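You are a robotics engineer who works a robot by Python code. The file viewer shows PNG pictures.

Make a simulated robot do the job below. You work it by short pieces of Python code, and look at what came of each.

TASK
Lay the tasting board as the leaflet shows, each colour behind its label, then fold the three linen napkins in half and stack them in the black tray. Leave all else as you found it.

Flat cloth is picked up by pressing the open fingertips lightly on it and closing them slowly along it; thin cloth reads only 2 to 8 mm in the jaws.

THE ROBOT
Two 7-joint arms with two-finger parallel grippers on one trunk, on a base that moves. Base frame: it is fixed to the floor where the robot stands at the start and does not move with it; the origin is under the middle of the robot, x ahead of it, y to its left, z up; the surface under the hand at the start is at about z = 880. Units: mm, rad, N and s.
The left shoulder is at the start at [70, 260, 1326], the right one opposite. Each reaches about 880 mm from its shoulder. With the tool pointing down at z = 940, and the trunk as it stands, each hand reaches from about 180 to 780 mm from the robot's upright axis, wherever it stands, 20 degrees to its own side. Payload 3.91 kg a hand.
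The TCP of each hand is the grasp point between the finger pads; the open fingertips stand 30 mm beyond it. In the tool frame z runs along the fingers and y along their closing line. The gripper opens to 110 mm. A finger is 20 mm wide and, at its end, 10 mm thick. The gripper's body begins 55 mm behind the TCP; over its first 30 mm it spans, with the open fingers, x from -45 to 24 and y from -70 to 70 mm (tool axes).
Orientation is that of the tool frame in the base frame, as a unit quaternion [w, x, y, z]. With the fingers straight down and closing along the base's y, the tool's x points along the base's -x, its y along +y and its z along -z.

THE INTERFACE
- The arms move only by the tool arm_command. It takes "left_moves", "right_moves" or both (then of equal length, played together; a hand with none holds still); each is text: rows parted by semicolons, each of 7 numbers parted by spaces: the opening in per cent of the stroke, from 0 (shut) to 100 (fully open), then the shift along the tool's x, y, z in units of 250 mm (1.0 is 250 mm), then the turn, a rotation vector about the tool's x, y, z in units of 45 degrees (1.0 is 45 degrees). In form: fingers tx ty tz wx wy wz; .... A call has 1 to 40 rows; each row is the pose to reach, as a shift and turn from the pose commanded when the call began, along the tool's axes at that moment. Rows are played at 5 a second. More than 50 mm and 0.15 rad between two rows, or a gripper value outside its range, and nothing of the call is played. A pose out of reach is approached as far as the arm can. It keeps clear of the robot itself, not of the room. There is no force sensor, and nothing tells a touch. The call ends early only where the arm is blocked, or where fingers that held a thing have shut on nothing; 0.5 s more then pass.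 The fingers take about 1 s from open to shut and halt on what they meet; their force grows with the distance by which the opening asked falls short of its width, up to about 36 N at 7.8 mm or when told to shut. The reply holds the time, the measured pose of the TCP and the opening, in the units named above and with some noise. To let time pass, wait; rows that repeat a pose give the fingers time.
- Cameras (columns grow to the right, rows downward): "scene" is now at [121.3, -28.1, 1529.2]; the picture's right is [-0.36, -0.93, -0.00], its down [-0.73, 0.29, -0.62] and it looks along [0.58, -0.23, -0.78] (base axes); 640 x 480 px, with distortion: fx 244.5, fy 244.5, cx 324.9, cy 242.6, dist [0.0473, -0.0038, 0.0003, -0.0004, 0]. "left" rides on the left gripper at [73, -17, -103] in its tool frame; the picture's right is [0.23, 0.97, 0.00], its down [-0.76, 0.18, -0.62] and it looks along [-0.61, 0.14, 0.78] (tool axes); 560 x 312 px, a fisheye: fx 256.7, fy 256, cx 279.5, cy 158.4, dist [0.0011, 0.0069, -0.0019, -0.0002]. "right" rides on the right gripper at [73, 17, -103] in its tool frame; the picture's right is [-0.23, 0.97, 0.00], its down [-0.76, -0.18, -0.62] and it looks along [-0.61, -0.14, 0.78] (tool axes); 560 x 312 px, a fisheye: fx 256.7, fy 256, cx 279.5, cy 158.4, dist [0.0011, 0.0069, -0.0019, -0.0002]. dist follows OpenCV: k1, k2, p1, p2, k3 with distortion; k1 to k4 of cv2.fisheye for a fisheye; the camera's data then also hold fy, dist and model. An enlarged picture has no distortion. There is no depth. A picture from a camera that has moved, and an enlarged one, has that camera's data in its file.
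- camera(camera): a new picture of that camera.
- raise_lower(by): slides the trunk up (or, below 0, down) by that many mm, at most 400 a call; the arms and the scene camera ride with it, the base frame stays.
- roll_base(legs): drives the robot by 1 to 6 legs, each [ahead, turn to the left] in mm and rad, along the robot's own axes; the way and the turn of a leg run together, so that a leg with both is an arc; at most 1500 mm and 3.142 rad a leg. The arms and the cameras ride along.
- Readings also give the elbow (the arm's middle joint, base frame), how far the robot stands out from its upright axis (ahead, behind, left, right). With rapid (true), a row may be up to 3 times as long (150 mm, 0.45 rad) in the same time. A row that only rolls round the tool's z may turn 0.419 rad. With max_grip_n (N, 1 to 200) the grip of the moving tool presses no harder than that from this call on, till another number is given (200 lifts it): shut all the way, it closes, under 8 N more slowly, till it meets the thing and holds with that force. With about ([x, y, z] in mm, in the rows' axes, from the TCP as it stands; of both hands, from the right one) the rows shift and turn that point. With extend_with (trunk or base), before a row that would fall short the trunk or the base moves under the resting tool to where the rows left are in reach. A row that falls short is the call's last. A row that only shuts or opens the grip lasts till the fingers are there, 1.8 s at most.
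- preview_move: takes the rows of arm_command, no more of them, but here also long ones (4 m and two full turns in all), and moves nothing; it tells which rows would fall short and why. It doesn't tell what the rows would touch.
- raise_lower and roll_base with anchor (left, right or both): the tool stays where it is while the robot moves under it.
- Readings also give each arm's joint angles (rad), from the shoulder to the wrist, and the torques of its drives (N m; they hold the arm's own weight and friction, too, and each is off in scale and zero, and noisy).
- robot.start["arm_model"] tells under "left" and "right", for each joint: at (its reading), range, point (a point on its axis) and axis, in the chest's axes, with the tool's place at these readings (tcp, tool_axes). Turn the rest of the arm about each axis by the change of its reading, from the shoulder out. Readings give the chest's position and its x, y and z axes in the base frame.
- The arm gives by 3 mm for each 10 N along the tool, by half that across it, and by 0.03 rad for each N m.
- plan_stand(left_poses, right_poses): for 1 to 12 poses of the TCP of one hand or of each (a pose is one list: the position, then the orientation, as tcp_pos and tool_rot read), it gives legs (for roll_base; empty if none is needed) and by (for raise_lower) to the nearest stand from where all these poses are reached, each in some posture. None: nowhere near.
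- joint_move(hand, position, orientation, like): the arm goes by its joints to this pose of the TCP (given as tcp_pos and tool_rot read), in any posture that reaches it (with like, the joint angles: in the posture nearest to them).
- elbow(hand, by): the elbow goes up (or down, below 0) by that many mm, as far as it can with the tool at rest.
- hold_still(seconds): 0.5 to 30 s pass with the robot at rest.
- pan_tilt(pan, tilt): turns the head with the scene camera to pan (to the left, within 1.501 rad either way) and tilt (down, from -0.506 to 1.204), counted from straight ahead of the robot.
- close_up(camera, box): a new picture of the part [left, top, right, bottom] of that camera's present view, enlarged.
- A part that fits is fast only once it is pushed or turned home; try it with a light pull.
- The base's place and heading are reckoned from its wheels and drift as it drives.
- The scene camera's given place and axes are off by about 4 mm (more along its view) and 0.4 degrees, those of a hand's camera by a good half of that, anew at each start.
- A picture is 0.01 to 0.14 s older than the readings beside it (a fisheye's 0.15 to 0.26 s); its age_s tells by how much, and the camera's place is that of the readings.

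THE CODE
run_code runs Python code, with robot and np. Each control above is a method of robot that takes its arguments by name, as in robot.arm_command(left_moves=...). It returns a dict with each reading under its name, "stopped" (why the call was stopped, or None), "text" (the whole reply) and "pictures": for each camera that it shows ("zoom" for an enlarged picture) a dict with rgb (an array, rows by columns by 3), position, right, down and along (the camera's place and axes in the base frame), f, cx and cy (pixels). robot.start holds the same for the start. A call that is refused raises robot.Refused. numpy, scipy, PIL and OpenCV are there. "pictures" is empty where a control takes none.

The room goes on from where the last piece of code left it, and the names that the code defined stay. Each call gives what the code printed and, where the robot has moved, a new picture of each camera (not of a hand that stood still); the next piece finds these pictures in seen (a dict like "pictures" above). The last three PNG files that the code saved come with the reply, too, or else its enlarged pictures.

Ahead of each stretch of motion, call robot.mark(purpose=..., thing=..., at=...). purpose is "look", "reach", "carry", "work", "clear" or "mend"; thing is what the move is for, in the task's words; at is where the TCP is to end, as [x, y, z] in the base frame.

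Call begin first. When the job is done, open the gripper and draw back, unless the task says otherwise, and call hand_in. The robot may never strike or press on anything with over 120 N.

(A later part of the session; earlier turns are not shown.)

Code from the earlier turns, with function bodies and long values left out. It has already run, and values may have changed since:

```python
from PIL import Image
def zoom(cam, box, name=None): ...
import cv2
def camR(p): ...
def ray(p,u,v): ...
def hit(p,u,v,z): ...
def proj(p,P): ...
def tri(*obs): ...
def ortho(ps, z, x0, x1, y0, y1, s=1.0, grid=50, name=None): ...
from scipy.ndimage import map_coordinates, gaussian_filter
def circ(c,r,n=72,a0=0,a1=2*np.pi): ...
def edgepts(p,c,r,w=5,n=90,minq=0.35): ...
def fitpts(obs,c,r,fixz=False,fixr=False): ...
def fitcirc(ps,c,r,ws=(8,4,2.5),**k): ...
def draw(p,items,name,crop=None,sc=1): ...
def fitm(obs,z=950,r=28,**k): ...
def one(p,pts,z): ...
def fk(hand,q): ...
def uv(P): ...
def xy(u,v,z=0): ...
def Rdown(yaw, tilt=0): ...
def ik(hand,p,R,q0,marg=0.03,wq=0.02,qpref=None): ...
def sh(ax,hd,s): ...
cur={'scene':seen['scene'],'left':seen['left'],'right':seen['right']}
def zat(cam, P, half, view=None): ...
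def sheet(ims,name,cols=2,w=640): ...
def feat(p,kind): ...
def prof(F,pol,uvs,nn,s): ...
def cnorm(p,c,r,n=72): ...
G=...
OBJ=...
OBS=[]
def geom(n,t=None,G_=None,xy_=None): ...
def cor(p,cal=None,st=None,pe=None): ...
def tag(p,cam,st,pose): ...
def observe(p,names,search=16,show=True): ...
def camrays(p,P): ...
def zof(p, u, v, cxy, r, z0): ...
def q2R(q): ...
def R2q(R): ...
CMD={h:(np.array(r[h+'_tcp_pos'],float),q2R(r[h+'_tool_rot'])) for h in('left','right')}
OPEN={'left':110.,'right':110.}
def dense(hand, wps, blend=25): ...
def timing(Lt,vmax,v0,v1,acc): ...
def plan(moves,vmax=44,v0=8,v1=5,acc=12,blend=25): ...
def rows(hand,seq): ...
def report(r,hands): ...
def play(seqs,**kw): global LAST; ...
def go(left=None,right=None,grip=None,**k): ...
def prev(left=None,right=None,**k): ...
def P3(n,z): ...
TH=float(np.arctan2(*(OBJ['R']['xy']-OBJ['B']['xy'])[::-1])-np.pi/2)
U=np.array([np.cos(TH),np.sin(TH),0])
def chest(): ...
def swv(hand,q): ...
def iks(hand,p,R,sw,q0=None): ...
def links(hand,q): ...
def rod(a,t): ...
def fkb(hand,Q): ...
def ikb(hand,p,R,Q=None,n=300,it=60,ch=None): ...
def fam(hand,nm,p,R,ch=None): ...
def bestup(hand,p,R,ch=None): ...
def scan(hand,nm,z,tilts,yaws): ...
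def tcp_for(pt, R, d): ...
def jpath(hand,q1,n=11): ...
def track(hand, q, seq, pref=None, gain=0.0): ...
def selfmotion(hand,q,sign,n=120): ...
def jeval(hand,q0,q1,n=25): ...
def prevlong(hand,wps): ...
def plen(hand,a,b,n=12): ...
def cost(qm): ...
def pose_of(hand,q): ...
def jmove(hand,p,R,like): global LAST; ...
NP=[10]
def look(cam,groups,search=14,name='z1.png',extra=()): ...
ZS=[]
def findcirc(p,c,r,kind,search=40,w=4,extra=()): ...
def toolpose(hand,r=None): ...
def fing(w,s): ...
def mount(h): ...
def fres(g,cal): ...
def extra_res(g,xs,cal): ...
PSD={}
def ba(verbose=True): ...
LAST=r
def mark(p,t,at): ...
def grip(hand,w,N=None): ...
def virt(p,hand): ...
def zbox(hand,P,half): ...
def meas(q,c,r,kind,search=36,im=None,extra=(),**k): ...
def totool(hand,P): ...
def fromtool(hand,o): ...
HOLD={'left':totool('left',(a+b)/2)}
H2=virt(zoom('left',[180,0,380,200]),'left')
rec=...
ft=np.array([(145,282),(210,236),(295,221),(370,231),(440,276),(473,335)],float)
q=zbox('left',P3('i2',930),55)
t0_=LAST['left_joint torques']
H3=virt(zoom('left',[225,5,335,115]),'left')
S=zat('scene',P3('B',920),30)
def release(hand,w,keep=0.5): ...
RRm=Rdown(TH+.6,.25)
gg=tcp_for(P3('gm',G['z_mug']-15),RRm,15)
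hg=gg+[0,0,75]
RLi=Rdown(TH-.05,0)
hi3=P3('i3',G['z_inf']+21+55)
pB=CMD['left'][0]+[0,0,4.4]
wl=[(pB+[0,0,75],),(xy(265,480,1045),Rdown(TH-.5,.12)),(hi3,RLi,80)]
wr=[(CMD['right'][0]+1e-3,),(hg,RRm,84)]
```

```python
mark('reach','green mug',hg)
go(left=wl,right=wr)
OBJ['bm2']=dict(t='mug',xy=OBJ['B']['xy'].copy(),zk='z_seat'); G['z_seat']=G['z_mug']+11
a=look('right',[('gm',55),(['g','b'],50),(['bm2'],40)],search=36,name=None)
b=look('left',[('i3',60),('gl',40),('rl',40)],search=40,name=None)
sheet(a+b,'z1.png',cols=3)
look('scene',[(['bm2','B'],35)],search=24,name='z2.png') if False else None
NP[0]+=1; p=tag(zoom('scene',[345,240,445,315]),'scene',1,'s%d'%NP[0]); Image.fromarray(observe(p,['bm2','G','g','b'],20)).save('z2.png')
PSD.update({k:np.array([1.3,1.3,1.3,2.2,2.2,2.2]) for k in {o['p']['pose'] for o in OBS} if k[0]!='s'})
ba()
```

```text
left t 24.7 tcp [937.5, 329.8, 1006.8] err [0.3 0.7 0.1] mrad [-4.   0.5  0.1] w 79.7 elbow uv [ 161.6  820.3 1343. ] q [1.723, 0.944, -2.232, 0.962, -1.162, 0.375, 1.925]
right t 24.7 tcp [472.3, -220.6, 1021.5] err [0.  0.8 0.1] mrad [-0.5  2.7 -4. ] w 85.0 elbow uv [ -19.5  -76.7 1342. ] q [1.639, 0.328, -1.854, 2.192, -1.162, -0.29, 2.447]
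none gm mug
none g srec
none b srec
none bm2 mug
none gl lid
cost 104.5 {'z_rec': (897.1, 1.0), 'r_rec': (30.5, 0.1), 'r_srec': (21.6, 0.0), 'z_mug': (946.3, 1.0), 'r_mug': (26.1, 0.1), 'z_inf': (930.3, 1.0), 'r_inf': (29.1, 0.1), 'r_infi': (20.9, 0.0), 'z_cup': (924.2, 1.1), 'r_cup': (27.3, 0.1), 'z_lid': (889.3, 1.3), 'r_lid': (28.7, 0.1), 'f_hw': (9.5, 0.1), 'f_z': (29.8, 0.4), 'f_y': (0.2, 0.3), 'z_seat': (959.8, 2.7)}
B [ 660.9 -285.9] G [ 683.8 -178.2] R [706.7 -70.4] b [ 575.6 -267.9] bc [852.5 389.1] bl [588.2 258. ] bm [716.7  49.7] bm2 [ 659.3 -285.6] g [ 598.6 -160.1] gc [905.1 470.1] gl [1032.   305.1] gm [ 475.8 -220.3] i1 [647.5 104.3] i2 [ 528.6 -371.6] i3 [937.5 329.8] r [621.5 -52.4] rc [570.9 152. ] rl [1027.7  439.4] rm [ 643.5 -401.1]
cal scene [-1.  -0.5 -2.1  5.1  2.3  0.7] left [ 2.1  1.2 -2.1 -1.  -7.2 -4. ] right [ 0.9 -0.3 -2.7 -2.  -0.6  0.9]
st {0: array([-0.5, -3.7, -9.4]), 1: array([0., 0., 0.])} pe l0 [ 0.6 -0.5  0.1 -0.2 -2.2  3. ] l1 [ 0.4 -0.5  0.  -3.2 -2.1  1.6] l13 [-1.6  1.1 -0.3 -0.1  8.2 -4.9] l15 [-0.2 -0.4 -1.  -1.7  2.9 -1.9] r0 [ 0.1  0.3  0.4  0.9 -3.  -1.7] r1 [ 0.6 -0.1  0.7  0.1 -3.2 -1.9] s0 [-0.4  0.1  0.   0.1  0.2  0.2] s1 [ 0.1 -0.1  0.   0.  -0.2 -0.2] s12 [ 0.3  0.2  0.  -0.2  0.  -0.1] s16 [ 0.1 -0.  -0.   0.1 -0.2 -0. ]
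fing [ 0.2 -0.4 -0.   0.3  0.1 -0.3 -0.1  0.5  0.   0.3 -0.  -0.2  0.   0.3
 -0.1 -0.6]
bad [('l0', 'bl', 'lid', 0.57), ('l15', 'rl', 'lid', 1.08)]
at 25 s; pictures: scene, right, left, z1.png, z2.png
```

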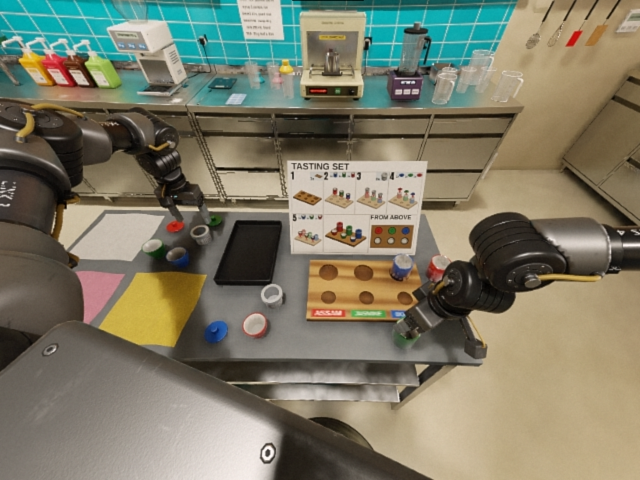

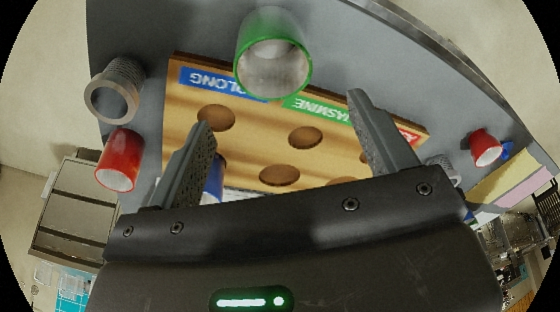

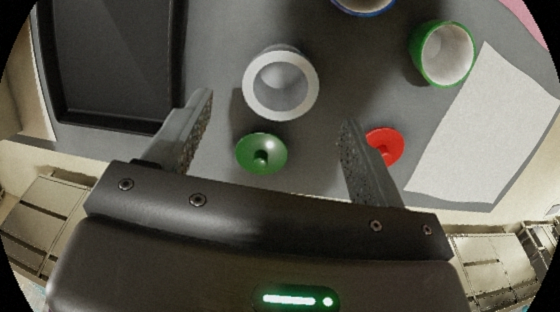

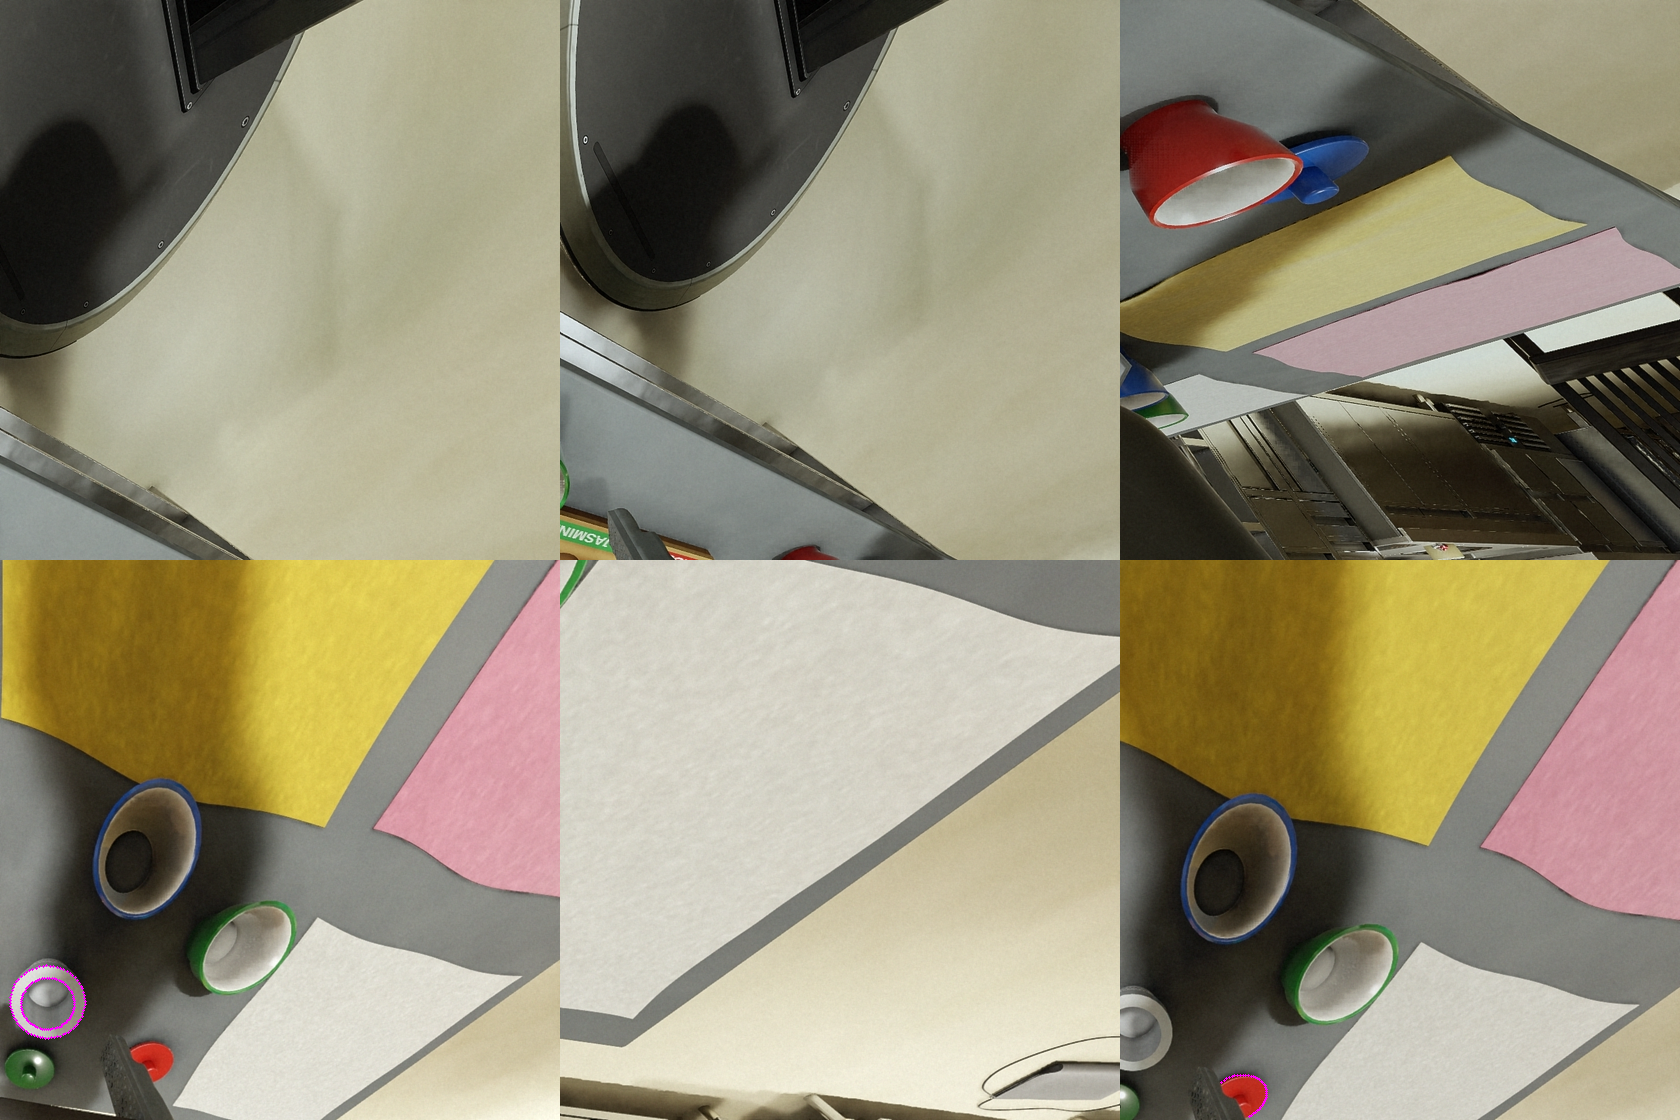

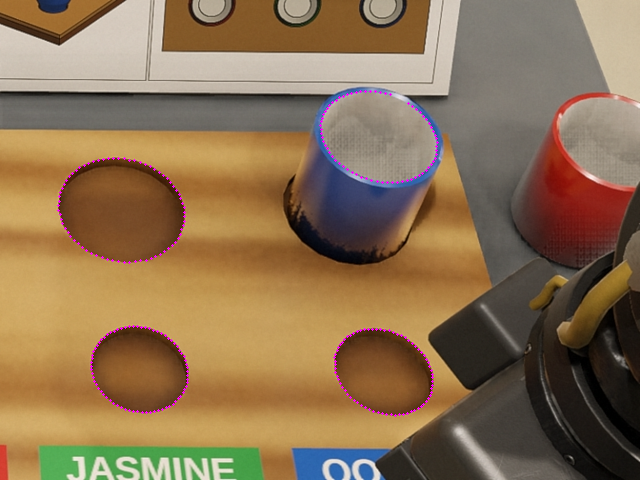

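```python
def fresh(cam): cur[cam]=robot.camera(camera=cam)['pictures'][cam]; return cur[cam]
_look=look
def look(cam,groups,**k):
    fresh(cam); ims=_look(cam,groups,**k)
    if cam!='scene': PSD[cam[0]+str(NP[0])]=np.array([1.3,1.3,1.3,2.2,2.2,2.2])
    return ims
OBS[:]=[o for o in OBS if o['p']['pose'] not in('l15','r14')]
a=look('right',[('gm',55),(['g','G'],50),(['i2','rm'],65)],search=36,name=None)
b=look('left',[('i3',60),('gl',40),('gc',48)],search=40,name=None)
sheet(a+b,'z1.png',cols=3)
ba()
print('gm local'); gml=meas(zbox('right',P3('gm',946),55),P3('gm',G['z_mug']),G['r_mug'],'in')
```

```text
cost 110.7 {'z_rec': (896.9, 0.9), 'r_rec': (30.6, 0.0), 'r_srec': (21.7, 0.0), 'z_mug': (946.2, 0.9), 'r_mug': (26.1, 0.0), 'z_inf': (930.1, 0.9), 'r_inf': (29.1, 0.1), 'r_infi': (20.9, 0.0), 'z_cup': (924.2, 0.9), 'r_cup': (27.3, 0.1), 'z_lid': (888.8, 1.1), 'r_lid': (28.7, 0.1), 'f_hw': (9.5, 0.1), 'f_z': (29.8, 0.4), 'f_y': (0.2, 0.3), 'z_seat': (960.3, 2.6)}
B [ 660.8 -285.9] G [ 683.7 -178.1] R [706.6 -70.3] b [ 575.5 -267.8] bc [852.3 389. ] bl [588.1 258.4] bm [716.6  49.8] bm2 [ 658.8 -285.2] g [ 598.4 -160. ] gc [904.8 470. ] gl [1032.5  305.3] gm [ 475.7 -220.2] i1 [647.4 104.4] i2 [ 528.6 -371.6] i3 [937.4 329.9] r [621.4 -52.3] rc [570.8 152.1] rl [1028.1  439.6] rm [ 643.5 -401.2]
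cal scene [-1.4  0.1 -2.3  5.7  2.7  0.6] left [ 2.1  1.3 -2.1 -0.2 -7.4 -4. ] right [ 0.9 -0.3 -2.8 -2.1 -0.5  1. ]
st {0: array([-0.6, -3.6, -9.4]), 1: array([0., 0., 0.])} pe l0 [ 0.6 -0.5 -0.  -0.2 -2.7  3.1] l1 [ 0.4 -0.6 -0.  -3.1 -2.1  1.9] l13 [-1.7  1.2 -0.4 -0.2  7.9 -4.7] l18 [-0.2 -0.4 -0.9 -1.6  5.1 -2.2] r0 [ 0.1  0.3  0.4  0.7 -2.7 -1.8] r1 [ 0.4  0.   0.7 -0.1 -3.  -2. ] r17 [ 0.4 -0.3  0.3 -0.1 -1.1 -0.6] s0 [-0.4  0.1  0.   0.1  0.2  0.1] s1 [ 0.  -0.1 -0.1 -0.1 -0.3 -0.1] s12 [ 0.3  0.1  0.1 -0.2  0.1 -0.1] s16 [ 0.1 -0.  -0.   0.1 -0.2  0. ]
fing [ 0.2 -0.4 -0.   0.3  0.1 -0.2 -0.1  0.5  0.   0.3 -0.  -0.2  0.   0.3
 -0.1 -0.6]
bad [('l0', 'bl', 'lid', 0.59)]
gm local
  n 71 free z [ 475.9 -220.4  945.3] 0.04 fixed z [ 475.3 -220.5  946.2] 0.14 guess [ 475.7 -220.2  946.2]
at 25 s; pictures: z1.png
```

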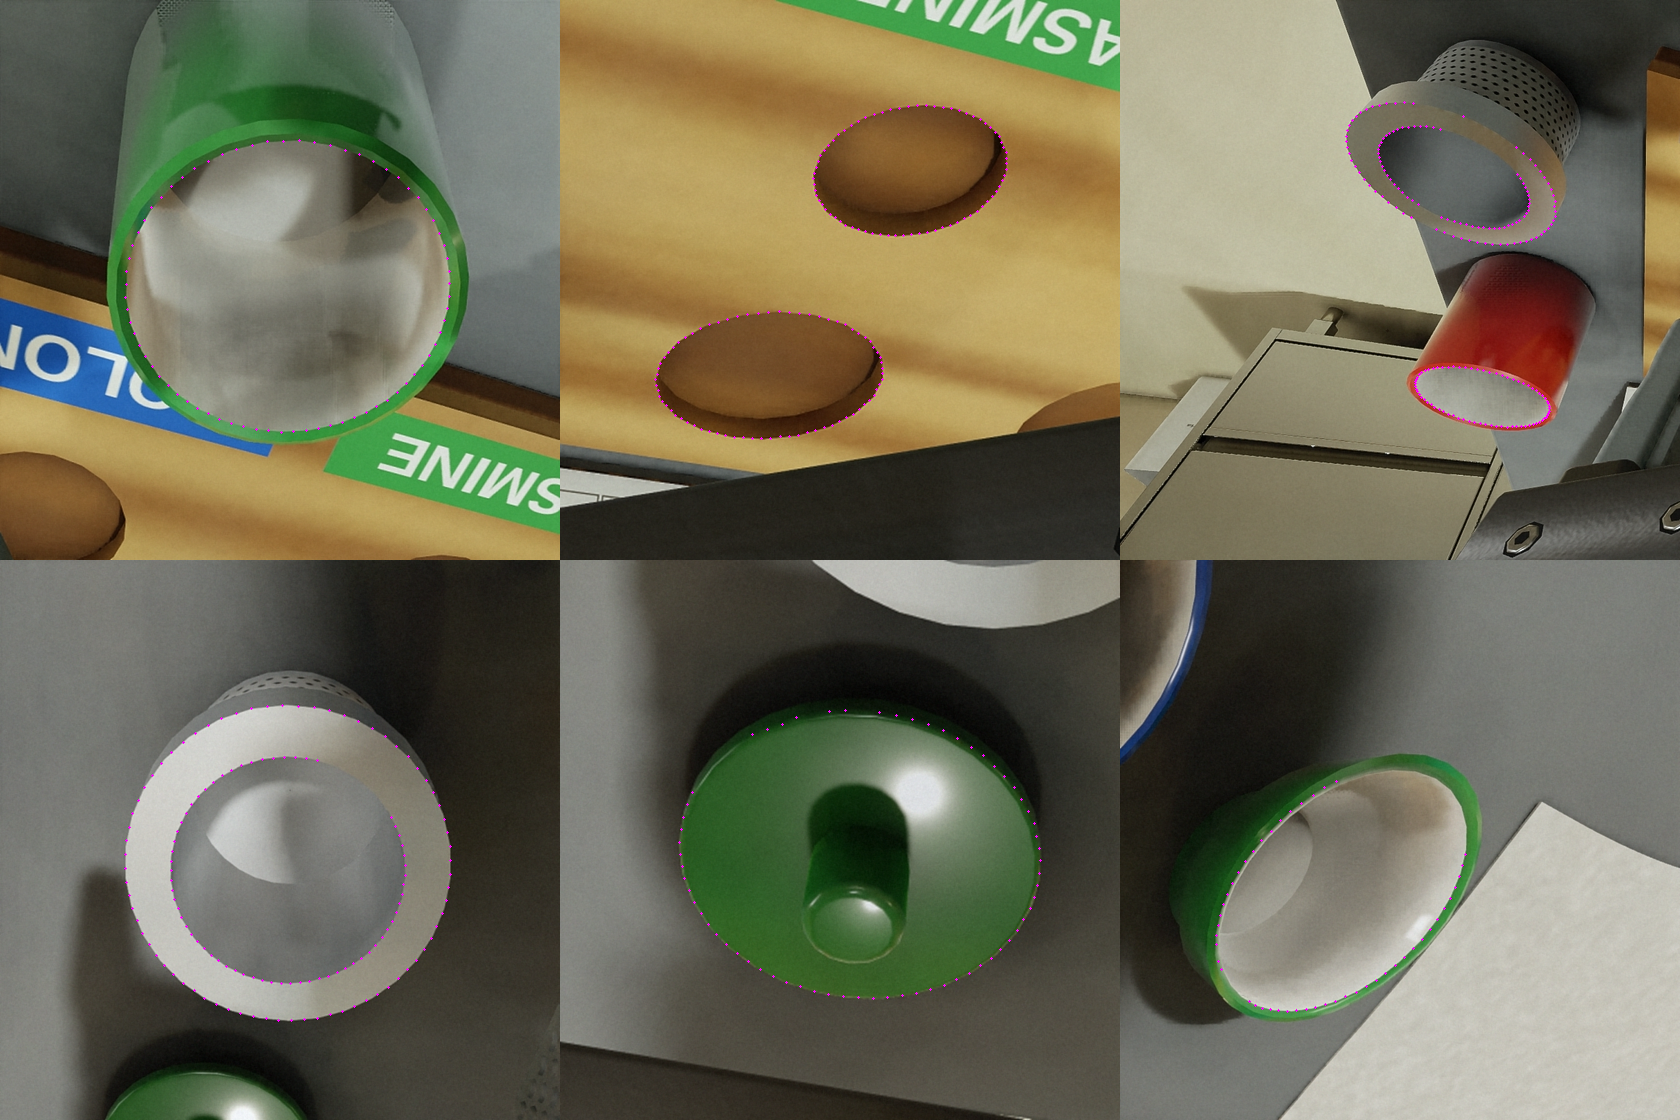

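```python
pe_='r17'
E1=tag(zoom('right',[145,35,215,105]),'right',1,pe_); E2=tag(zoom('right',[250,115,330,195]),'right',1,pe_)
E3=tag(zoom('scene',[290,295,360,345]),'scene',1,'s16')
sheet([E1['rgb'],E2['rgb'],E3['rgb']],'z1.png',cols=3)
```

```text
at 25 s; pictures: z1.png
```

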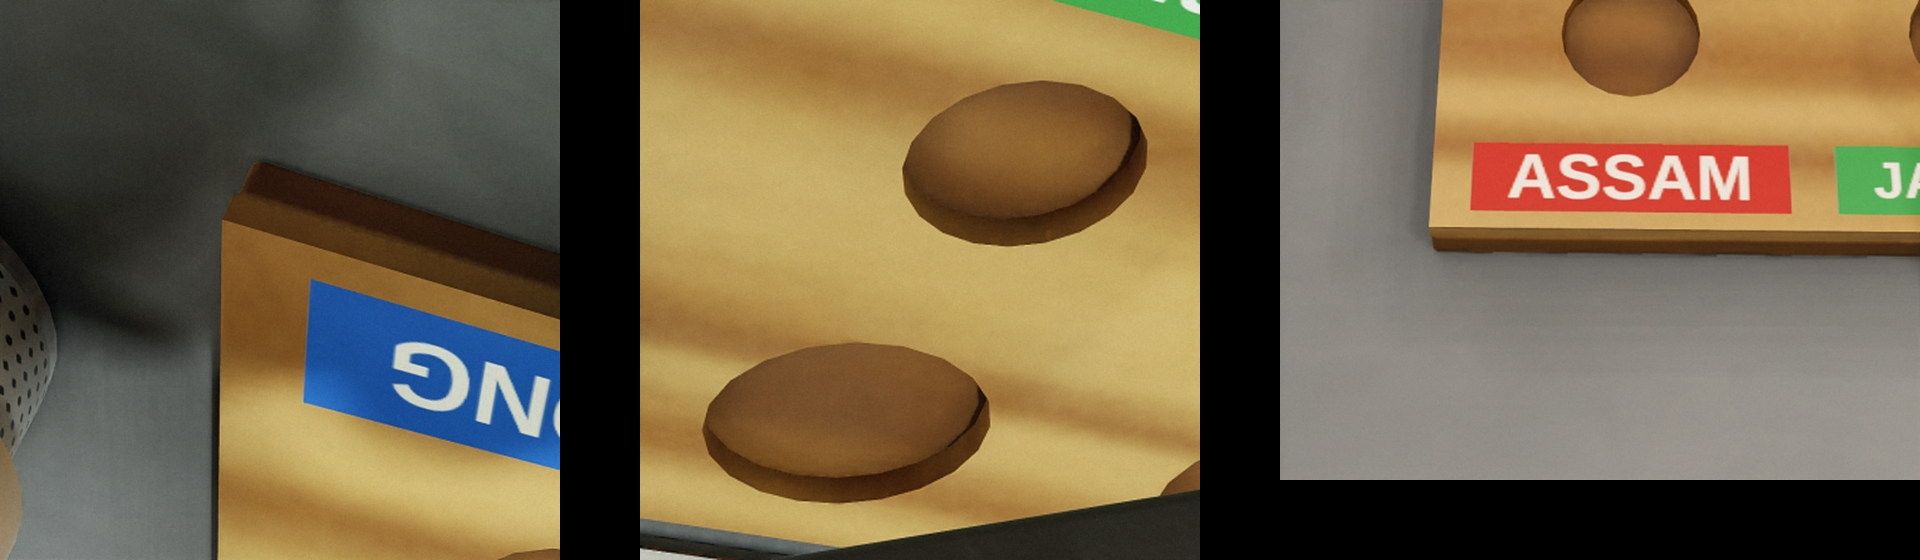

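```python
q=cor(E1); top=hit(q,222,219,G['z_rec']); print(top,uv(top))
for u in((236,194),(259,161)):
    o,d=ray(q,*u); t=((top-o)@U)/(d@U); print('front face z',(o+d*t)[2])
q=cor(E3); top=hit(q,150,227,G['z_rec'])
for u in((152,237),(153,250)):
    o,d=ray(q,*u); t=((top-o)@U)/(d@U); print('scene front face z',(o+d*t)[2])
print('floor',zof(E2,195,477,OBJ['G']['xy'],30.5,890),zof(E2,368,217,OBJ['g']['xy'],21.6,890), 'rim',zof(E2,198,502,OBJ['G']['xy'],30.5,897))
```

```text
[ 499.5 -313.   896.9] [ 98.8 100.6 896.9]
front face z 889.8794084618847
front face z 879.7568877679255
scene front face z 889.975841104333
scene front face z 880.7668804631342
floor (890.5, 0.1) (890.2, 0.0) rim (897.2, 0.0)
at 25 s; pictures: none, as the robot has not moved
```

```python
ZT=880.; ZF=890.
gg=tcp_for([475.8,-220.3,G['z_mug']-15],RRm,15)
mark('reach','green mug',gg)
go(right=[(gg+[0,0,40],None,82),(gg,None,80)],vmax=30)
grip('right',0,15)
q=zbox('right',P3('gm',925),100); im=q['rgb'].copy()
a,b=meas(q,P3('gm',G['z_mug']),G['r_mug'],'in',im=im); print(totool('right',a),totool('right',b))
HOLD['right']=totool('right',(a+b)/2); Image.fromarray(im).save('z1.png')
RRG=Rdown(TH+.7,.25); p0=CMD['right'][0]
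pG=P3('G',0)-RRG@HOLD['right']; pG[2]=p0[2]+10
wp=[(p0+[0,0,45],),(pG+[0,0,40],RRG),(pG+[0,0,16],)]
prevlong('right',wp+[(pG,),(pG+[0,0,70],)])
```

```text
right t 26.1 tcp [472.3, -221.1, 945.3] err [-0.1  0.6 -0.4] mrad [-0.8  2.7 -2. ] w 82.0 elbow uv [ -21.9  -75.2 1278. ] q [1.468, 0.326, -1.93, 2.065, -1.072, -0.438, 2.283]
right t 27.7 tcp [472.6, -221.1, 946.2] err [0.2 0.6 0.5] mrad [-1.9 -1.9 -2. ] w 57.4 elbow uv [ -21.9  -75.2 1279. ] q [1.468, 0.326, -1.93, 2.068, -1.073, -0.445, 2.286]
  n 40 free z [ 473.1 -222.1  949.1] 0.08 fixed z [ 476.  -222.1  946.2] 0.93 guess [ 475.7 -220.2  946.2]
[-1.3 -0.6 -3.2] [-3.2 -1.7  0.3]
every row is in reach
at 28 s; pictures: scene, right, z1.png
```

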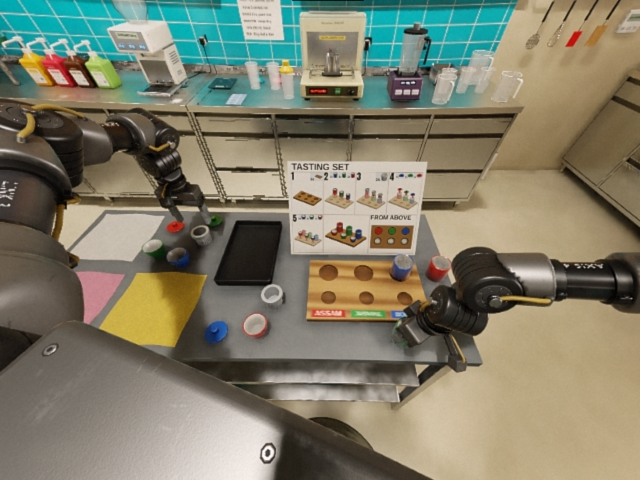

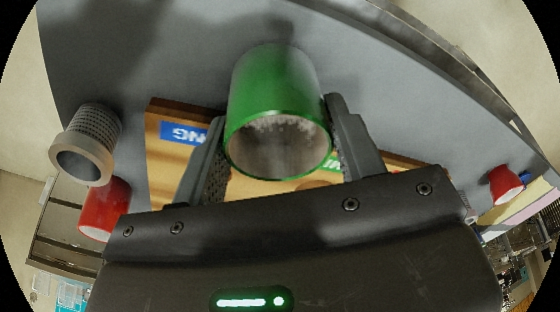

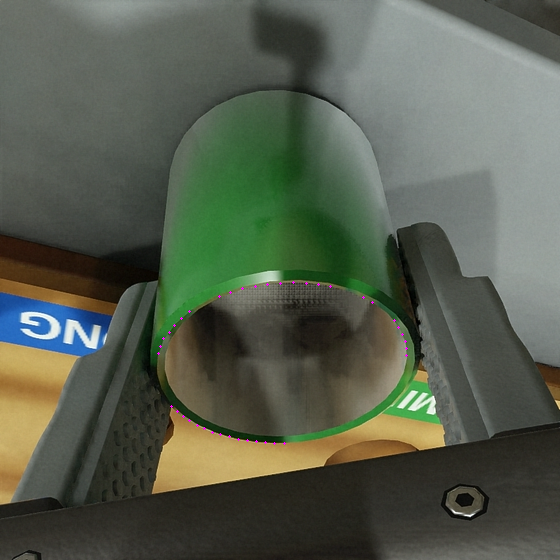

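```python
_feat=feat
def feat(p,kind):
    if kind[:2] in('in','ou') and kind[-1] in 'RGB':
        im=gaussian_filter(p['rgb'].astype(float),(0.7,0.7,0)); k='RGB'.index(kind[-1]); s=im.sum(2)+30
        oth=[i for i in range(3) if i!=k]
        f=(im[...,k]-np.maximum(im[...,oth[0]],im[...,oth[1]]))/s if k else (im[...,0]-1.6*im[...,1])/s
        return f[...,None]*300,(1 if kind[:2]=='in' else -1)
    return _feat(p,kind)
def arcpts(q,c,r,kind,a0,a1,w=10,n=40):
    # edge points on the arc a0..a1 (0 = toward the camera)
    az=np.arctan2(*(q['position']-c)[[1,0]]); P=circ(c,r,n,az+a0,az+a1); u=proj(q,P); u2=proj(q,circ(c,r+.5,n,az+a0,az+a1))
    t=np.gradient(u,axis=0); t/=np.linalg.norm(t,axis=1)[:,None]; nn=np.stack([t[:,1],-t[:,0]],1); nn*=np.sign(((u2-u)*nn).sum(1))[:,None]
    F,pol=feat(q,kind); s=np.arange(-w,w+.01,.25); pts,g=prof(F,pol,u,nn,s); g=gaussian_filter(g,(1.0,2)); i=g.argmax(1)
    ok=(i>0)&(i<len(s)-1); return pts[np.arange(n),i][ok]
def dots(im,P,col=(255,0,255)):
    for u in P: cv2.circle(im,(int(round(u[0])),int(round(u[1]))),1,col,-1)
ims=[]
for q,c,k in((q,P3('gm',G['z_mug']),'G'),(H2,np.array([660.5,-285.7,971.8]),'B')):
    im=q['rgb'].copy(); a,b=meas(q,c,G['r_mug'],'in'+k,im=im); a2=meas(q,a,29,'out'+k,search=4,im=im)
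    Pf=arcpts(q,c-[0,0,66.2],29,'any',-1.0,1.0); dots(im,Pf,(255,255,0)); print('  foot',fitpts([(q,Pf)],c-[0,0,66.2],29,fixz=True,fixr=True),fitpts([(q,Pf)],c-[0,0,66.2],29,fixz=True))
    ims.append(im)
sheet(ims,'z1.png')
```

```text
n 54 free z [ 475.1 -221.   945.9] 0.12 fixed z [ 474.8 -221.   946.2] 0.12 guess [ 475.7 -220.2  946.2]
  n 51 free z [ 477.1 -220.3  944.3] 0.11 fixed z [ 475.1 -221.3  945.9] 0.35 guess [ 475.1 -221.   945.9]
  foot (array([ 476.5, -220.4,  880. ]), 29, 0.028517991360230255) (array([ 476.8, -220.4,  880. ]), np.float64(29.236774095863638), 0.01670461202645157)
  n 71 free z [ 661.6 -286.7  971.5] 0.08 fixed z [ 661.3 -286.4  971.8] 0.1 guess [ 660.5 -285.7  971.8]
  n 45 free z [ 661.4 -286.   971.7] 0.12 fixed z [ 661.5 -286.2  971.5] 0.13 guess [ 661.6 -286.7  971.5]
  foot (array([ 662.3, -287.5,  905.6]), 29, 0.024073582958170192) (array([ 662.3, -287.5,  905.6]), np.float64(29.011513820537477), 0.02247597755831876)
at 28 s; pictures: z1.png
```

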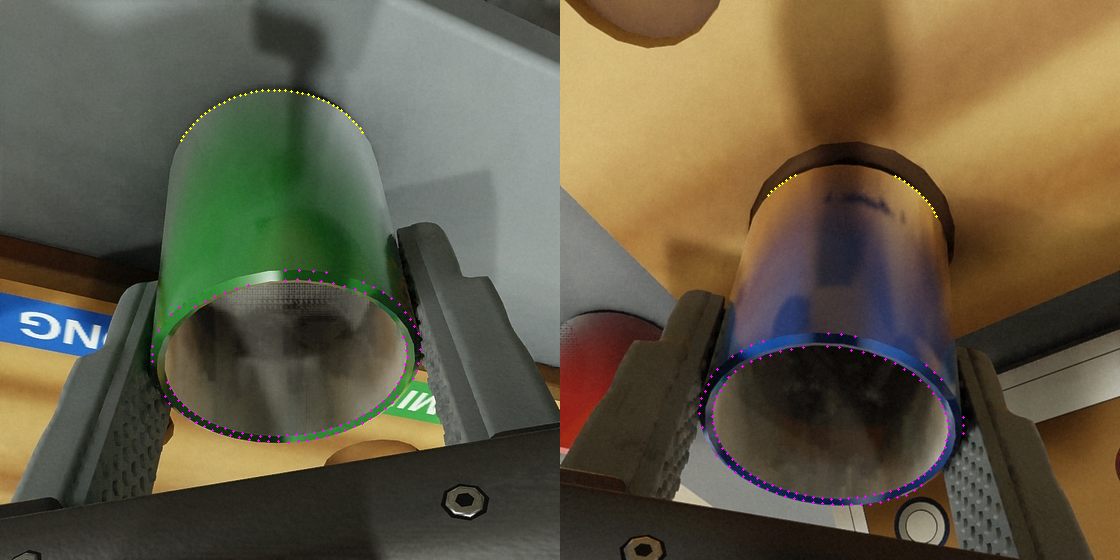

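```python
HOLD['right']=totool('right',[475.4,-220.8,946.0]); p0=CMD['right'][0]
pG=P3('G',0)-RRG@HOLD['right']; pG[2]=p0[2]+10
mark('carry','green mug',pG)
go(right=[(p0+[0,0,45],),(pG+[0,0,40],RRG),(pG+[0,0,16],)])
def overrec(hand,rec,k,h=66.2,rfoot=29,half=55):
    c=fromtool(hand,HOLD[hand]); q=zbox(hand,c-[0,0,20],100); im=q['rgb'].copy()
    print('rim'); a,b=meas(q,c,G['r_mug'],'in'+k,im=im)
    z=zbox(hand,c-[0,0,h]+20*(q['position']-c)*[1,1,0]/np.linalg.norm((q['position']-c)[:2]),half); im2=z['rgb'].copy()
    Pr=arcpts(z,P3(rec,G['z_rec']),G['r_rec'],'rec',-1.25,1.25,w=18); dots(im2,Pr); f=fitpts([(z,Pr)],P3(rec,G['z_rec']),G['r_rec'],fixz=True,fixr=True); print('recess',f,'global',OBJ[rec]['xy'])
    return a,b,f[0],[im,im2]
a,b,f,ims=overrec('right','G','G')
z=zbox('right',P3('bm2',925),75); im=z['rgb'].copy(); print('blue'); meas(z,P3('bm2',957),G['r_mug'],'inB',im=im); ims.append(im); Zb=z
print('R'); meas(zbox('right',P3('R',897),50),P3('R',G['z_rec']),G['r_rec'],'rec')
sheet(ims,'z1.png',cols=3)
```

```text
right t 30.7 tcp [680.6, -179.1, 971.8] err [-0.2  0.2  0.1] mrad [-0.5 -0.1 -0.9] w 57.4 elbow uv [  38.4   69.5 1302. ] q [1.539, -0.089, -1.913, 1.189, -1.002, 0.028, 1.848]
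rim
  n 56 free z [ 683.3 -178.3  972. ] 0.09 fixed z [ 683.2 -178.3  972. ] 0.09 guess [ 683.7 -178.1  972. ]
recess (array([ 682.2, -177.8,  896.9]), np.float64(30.562026824602675), 0.06687213989962792) global [ 683.7 -178.1]
blue
  n 70 free z [ 660.7 -287.   956. ] 0.12 fixed z [ 660.  -286.2  957. ] 0.22 guess [ 658.8 -285.2  957. ]
R
  n 52 free z [704.7 -70.5 897. ] 0.1 fixed z [704.7 -70.5 896.9] 0.09 guess [706.6 -70.3 896.9]
at 31 s; pictures: scene, right, z1.png
```

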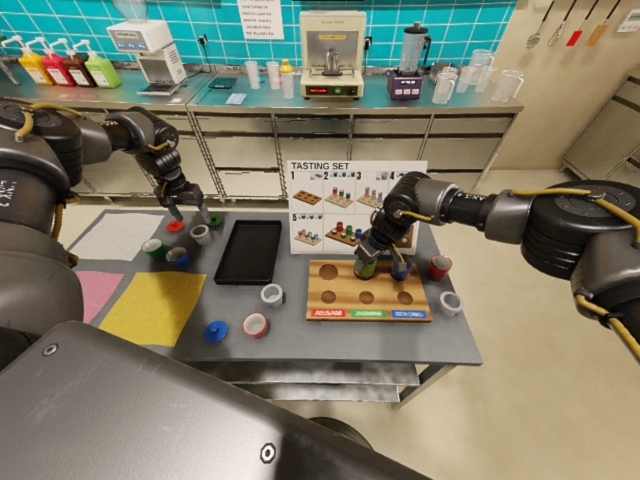

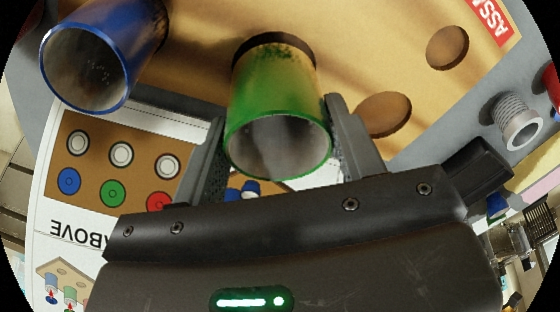

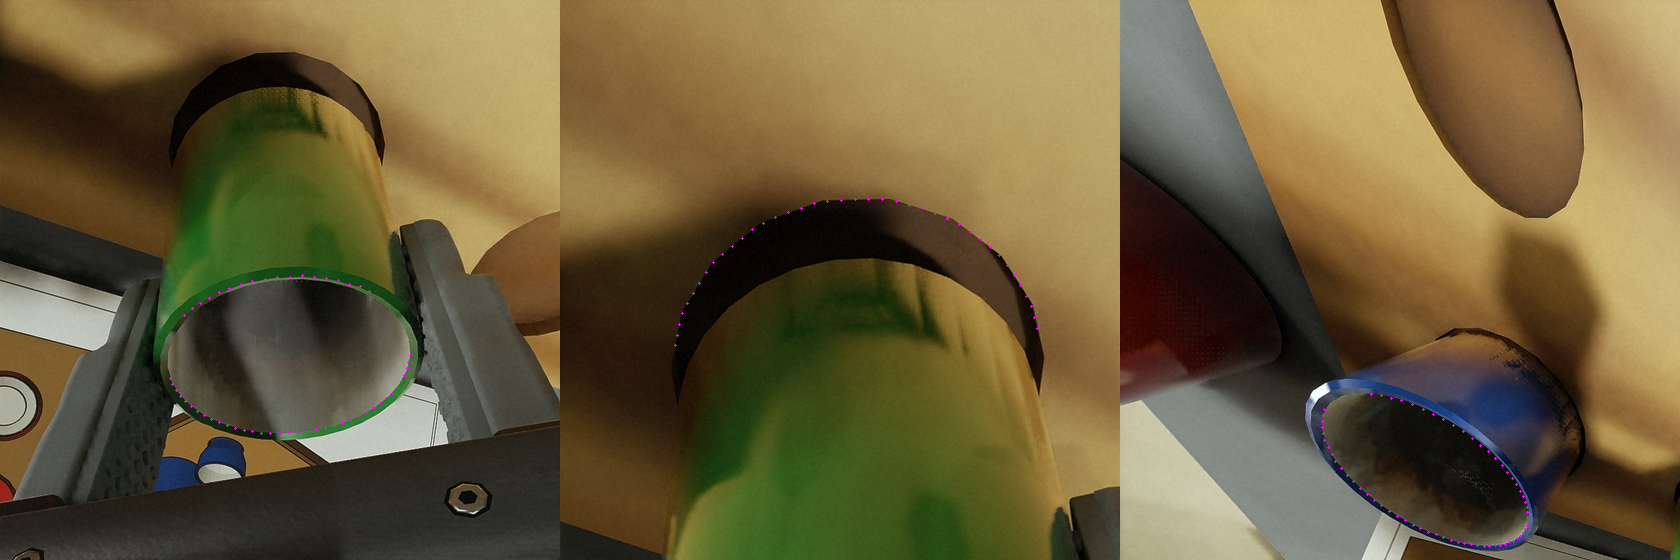

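```python
pG=CMD['right'][0]+[-1.4,.3,-16.5]
go(right=[(pG+[0,0,11],),(pG,)],vmax=8,v0=5,v1=3,blend=3)
z=zbox('right',fromtool('right',HOLD['right'])-[0,0,30],90); Image.fromarray(z['rgb']).save('z1.png')
RRr=Rdown(TH+.15,.42); RRR=Rdown(TH+.7,.42)
for nm,p,R in (('rm',P3('rm',946),RRr),('R',P3('R',956),RRR)): print(nm,bestup('right',p,R))
```

```text
right t 31.6 tcp [679.3, -178.9, 958.1] err [-0.1  0.1  2.9] mrad [-1.4 -4.7 -0.8] w 57.4 elbow uv [  38.2   70.4 1292. ] q [1.513, -0.091, -1.922, 1.176, -0.984, 0.009, 1.836]
rm (array([ 1.5,  0.4, -1.9,  1.3, -0.8, -0.2,  2. ]), np.float64(0.6502125340161579))
R (array([ 1.3, -0.2, -1.5,  1.1, -1.1, -0.4,  1.7]), np.float64(0.19203226841884216))
at 32 s; pictures: scene, right, z1.png
```

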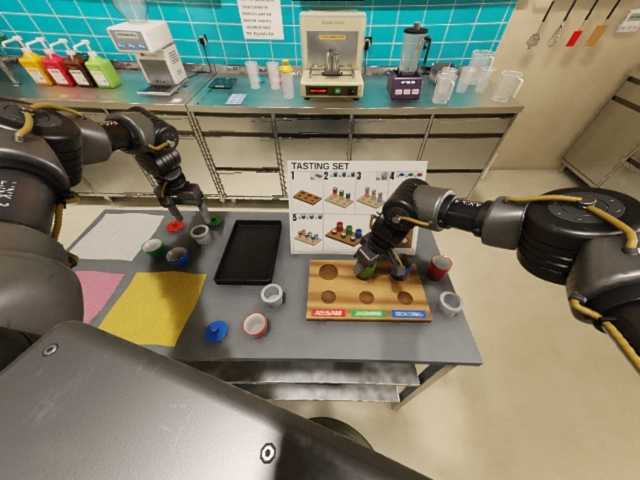

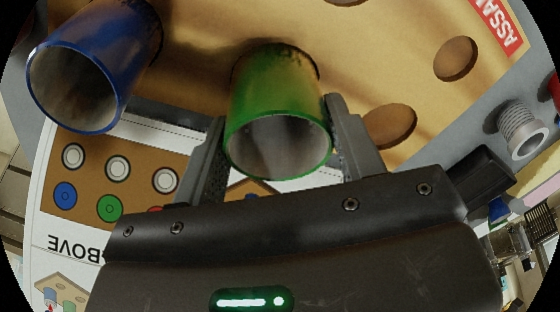

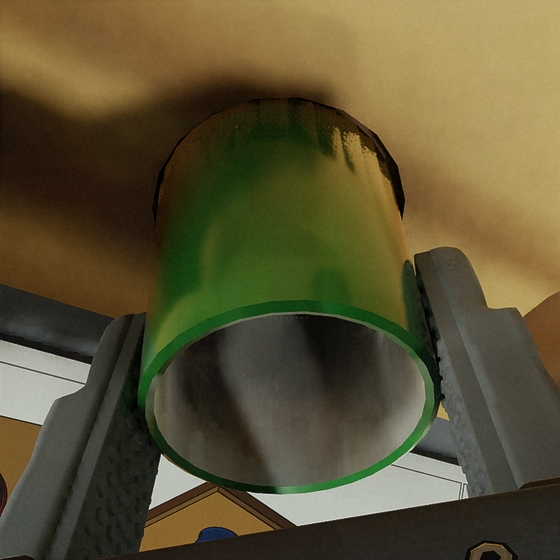

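```python
mark('clear','green mug',CMD['right'][0]+[0,0,75])
release('right',80)
gr=tcp_for(P3('rm',G['z_mug']-15),RRr,15); hr=gr+[0,0,75]; p0=CMD['right'][0]
mark('reach','red mug',hr)
go(right=[(p0+[0,0,78],),(hr+[0,0,8],RRr),(hr,)])
z=zbox('right',P3('rm',940),60); im=z['rgb'].copy(); rml=meas(z,P3('rm',G['z_mug']),G['r_mug'],'inR',im=im); ims=[im]
z=zbox('right',P3('B',950),60); im=z['rgb'].copy(); meas(z,P3('B',957),G['r_mug'],'inB',im=im); ims.append(im)
z=zbox('right',P3('G',950),50); im=z['rgb'].copy(); meas(z,P3('G',957),G['r_mug'],'inG',im=im); ims.append(im)
sheet(ims,'z1.png',cols=3)
pR=tcp_for(P3('R',G['z_mug']-15+12),RRR,15)
prevlong('right',[(gr,),(gr+[0,0,100],),(pR+[0,0,88],RRR),(pR,),(pR+[0,0,75],)])
```

```text
right t 32.5 tcp [678.6, -178.5, 957.8] err [-0.8  0.5  0.2] mrad [-0.  -2.3 -0.5] w 80.4 elbow uv [  37.5   69.3 1292. ] q [1.513, -0.089, -1.922, 1.182, -0.986, 0.007, 1.84]
right t 35.0 tcp [636.9, -401.1, 1020.7] err [-0.5 -0.3  0.8] mrad [-2.1 -3.4  1. ] w 80.4 elbow uv [ -41.  -105.8 1322. ] q [1.587, 0.426, -1.827, 1.471, -0.963, -0.185, 2.103]
  n 70 free z [ 645.2 -400.9  943.8] 0.07 fixed z [ 642.9 -400.4  946.2] 0.31 guess [ 643.5 -401.2  946.2]
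  n 63 free z [ 661.3 -285.7  956.3] 0.06 fixed z [ 660.6 -286.2  957. ] 0.11 guess [ 660.8 -285.9  957. ]
  n 58 free z [ 684.6 -177.   956. ] 0.23 fixed z [ 683.2 -178.8  957. ] 0.23 guess [ 683.7 -178.1  957. ]
every row is in reach
at 35 s; pictures: scene, right, z1.png
```

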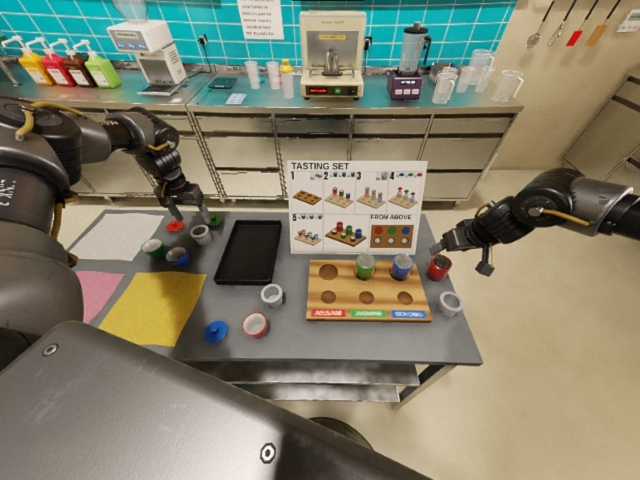

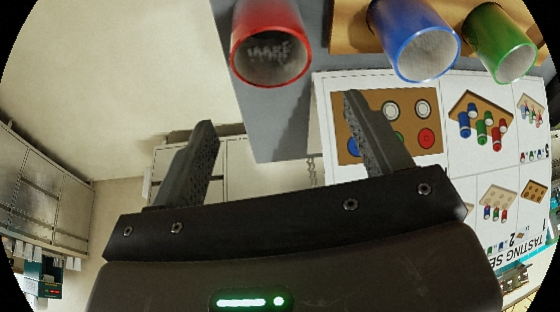

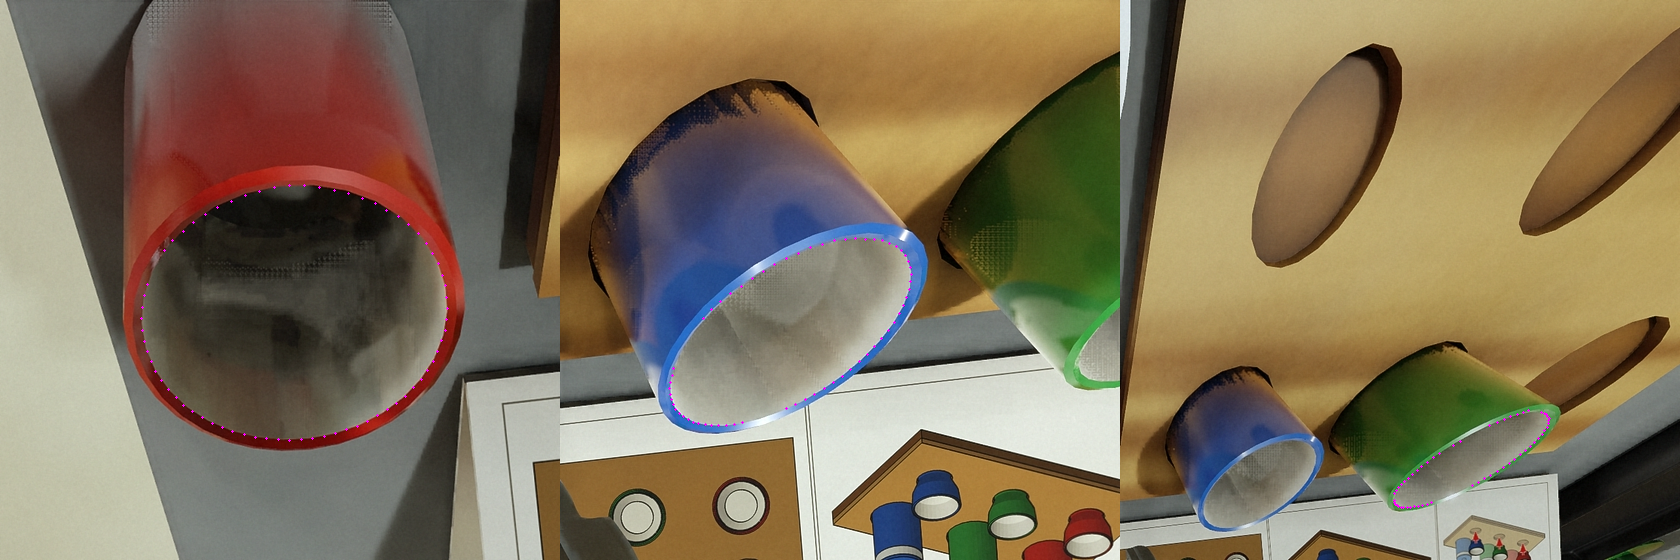

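```python
gr=tcp_for([644.4,-400.9,945-15],RRr,15)
mark('reach','red mug',gr)
go(right=[(gr,None,80)],vmax=30)
grip('right',0,15)
q=zbox('right',P3('rm',925),100); im0=q['rgb'].copy()
a,b=meas(q,P3('rm',945),G['r_mug'],'inR',im=im0); HOLD['right']=totool('right',(a+b)/2); print(HOLD['right'])
assert 55<LAST['right_width']<60 and np.linalg.norm((a+b)/2-P3('rm',945))<4
p0=CMD['right'][0]; pR=P3('R',0)+[-1.2,0,0]-RRR@HOLD['right']; pR[2]=p0[2]+12
mark('carry','red mug',pR)
go(right=[(p0+[0,0,105],),(pR+[0,0,93],RRR),(pR+[0,0,15],)],blend=22)
a,b,f,ims=overrec('right','R','R')
sheet([im0]+ims,'z1.png',cols=3)
```

```text
right t 36.2 tcp [638.3, -400.8, 944.2] err [ 0.  -0.3  0.5] mrad [-2.1 -3.4  1. ] w 80.4 elbow uv [ -36.3  -94.6 1273. ] q [1.45, 0.391, -1.874, 1.36, -0.829, -0.23, 2.011]
right t 38.0 tcp [638.4, -400.9, 944.0] err [ 0.1 -0.4  0.3] mrad [-2. -1.  1.] w 57.3 elbow uv [ -36.3  -94.6 1273. ] q [1.45, 0.391, -1.873, 1.358, -0.829, -0.229, 2.007]
  n 56 free z [ 643.3 -401.2  945.8] 0.1 fixed z [ 645.  -401.5  945. ] 0.29 guess [ 643.5 -401.2  945. ]
[-6.1 -0.4  0.8]
right t 41.5 tcp [699.3, -72.4, 971.0] err [-0.7  0.3  0.3] mrad [ 5.1 -0.2 -0.9] w 57.3 elbow uv [  41.8  116.2 1284. ] q [1.487, -0.211, -1.88, 1.218, -0.878, -0.141, 1.957]
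rim
  n 56 free z [704.8 -70.5 972.7] 0.08 fixed z [705.4 -70.3 972.4] 0.1 guess [705.4 -70.3 972.4]
recess (array([706.2, -70.2, 896.9]), np.float64(30.562026824602675), 0.06836999512302455) global [706.6 -70.3]
at 41 s; pictures: scene, right, z1.png
```

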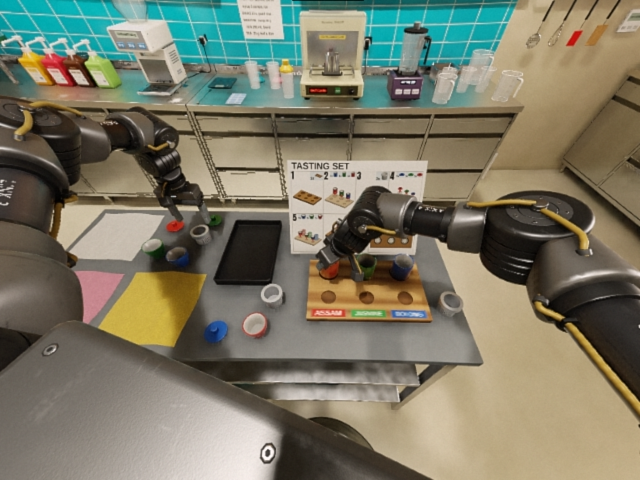

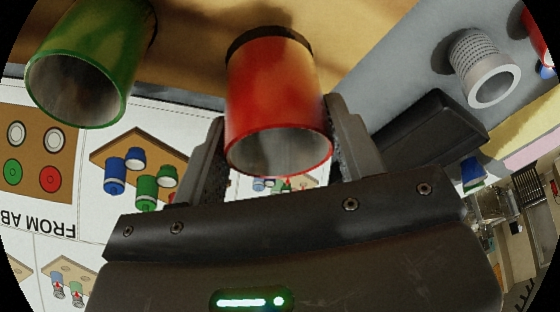

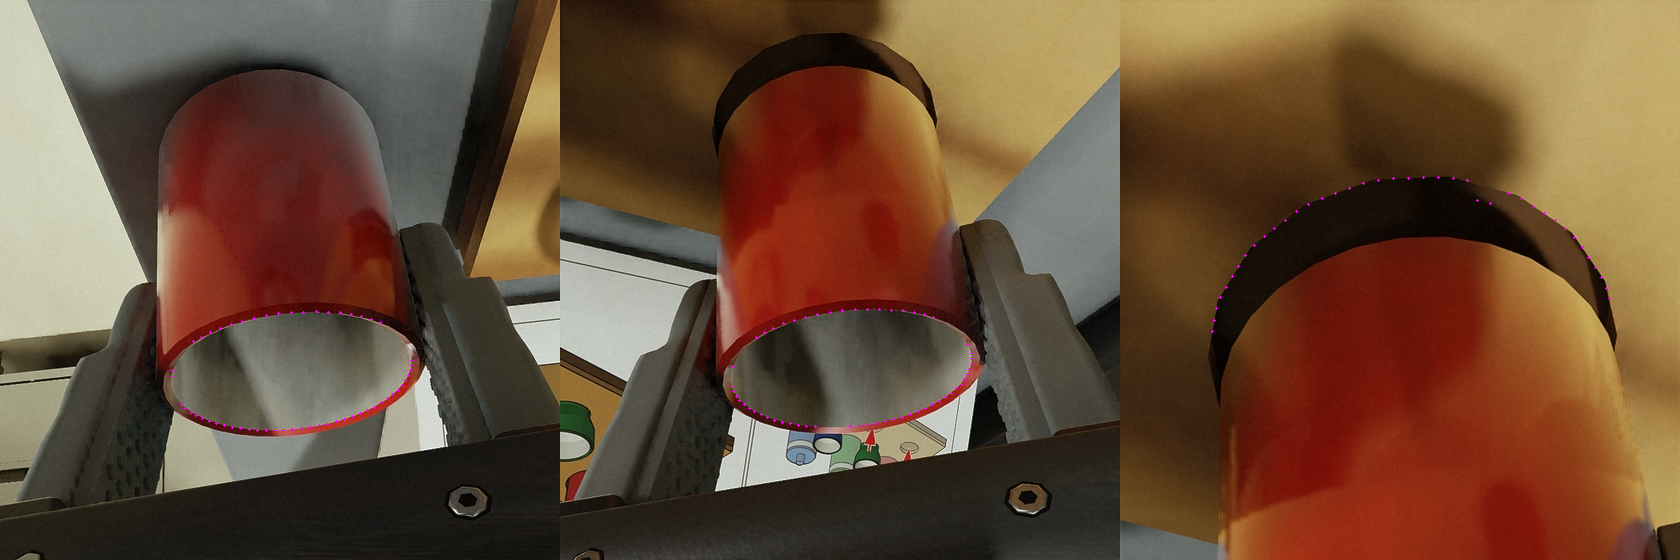

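```python
pR=CMD['right'][0]+[.6,.1,-16.3]
go(right=[(pR+[0,0,11],),(pR,)],vmax=8,v0=5,v1=3,blend=3)
z=zbox('right',fromtool('right',HOLD['right'])-[0,0,30],90)
ims=[z['rgb']]
q=zbox('left',P3('i3',930),55); im=q['rgb'].copy(); i3o=meas(q,P3('i3',G['z_inf']),G['r_inf'],'any',extra=(G['r_infi'],),im=im); i3i=meas(q,i3o[0],G['r_infi'],'any',search=3,im=im); ims.append(im)
sheet(ims,'z1.png')
# flange height from the side views
qq=[p for p in ZS if p['pose']=='r17'][2]; ims=[draw(cor(qq),[(P3('i2',G['z_inf']-d),G['r_inf']) for d in(0,11)]+[(P3('i2',879),23)],None,crop=(200,20,480,260),sc=2.5)]
sheet(ims,'z2.png',w=900)
```

```text
right t 42.4 tcp [699.9, -72.2, 956.2] err [-0.7  0.4  1.8] mrad [ 5.2 -2.6  1.4] w 57.3 elbow uv [  41.   120.1 1273. ] q [1.457, -0.22, -1.894, 1.187, -0.857, -0.148, 1.932]
  n 72 free z [937.9 331.2 931.4] 0.04 fixed z [938.5 331.2 930.1] 0.22 guess [937.4 329.9 930.1]
  n 55 free z [937.7 331.3 932.1] 0.04 fixed z [937.9 331.2 931.4] 0.06 guess [937.9 331.2 931.4]
at 42 s; pictures: scene, right, z1.png, z2.png
```

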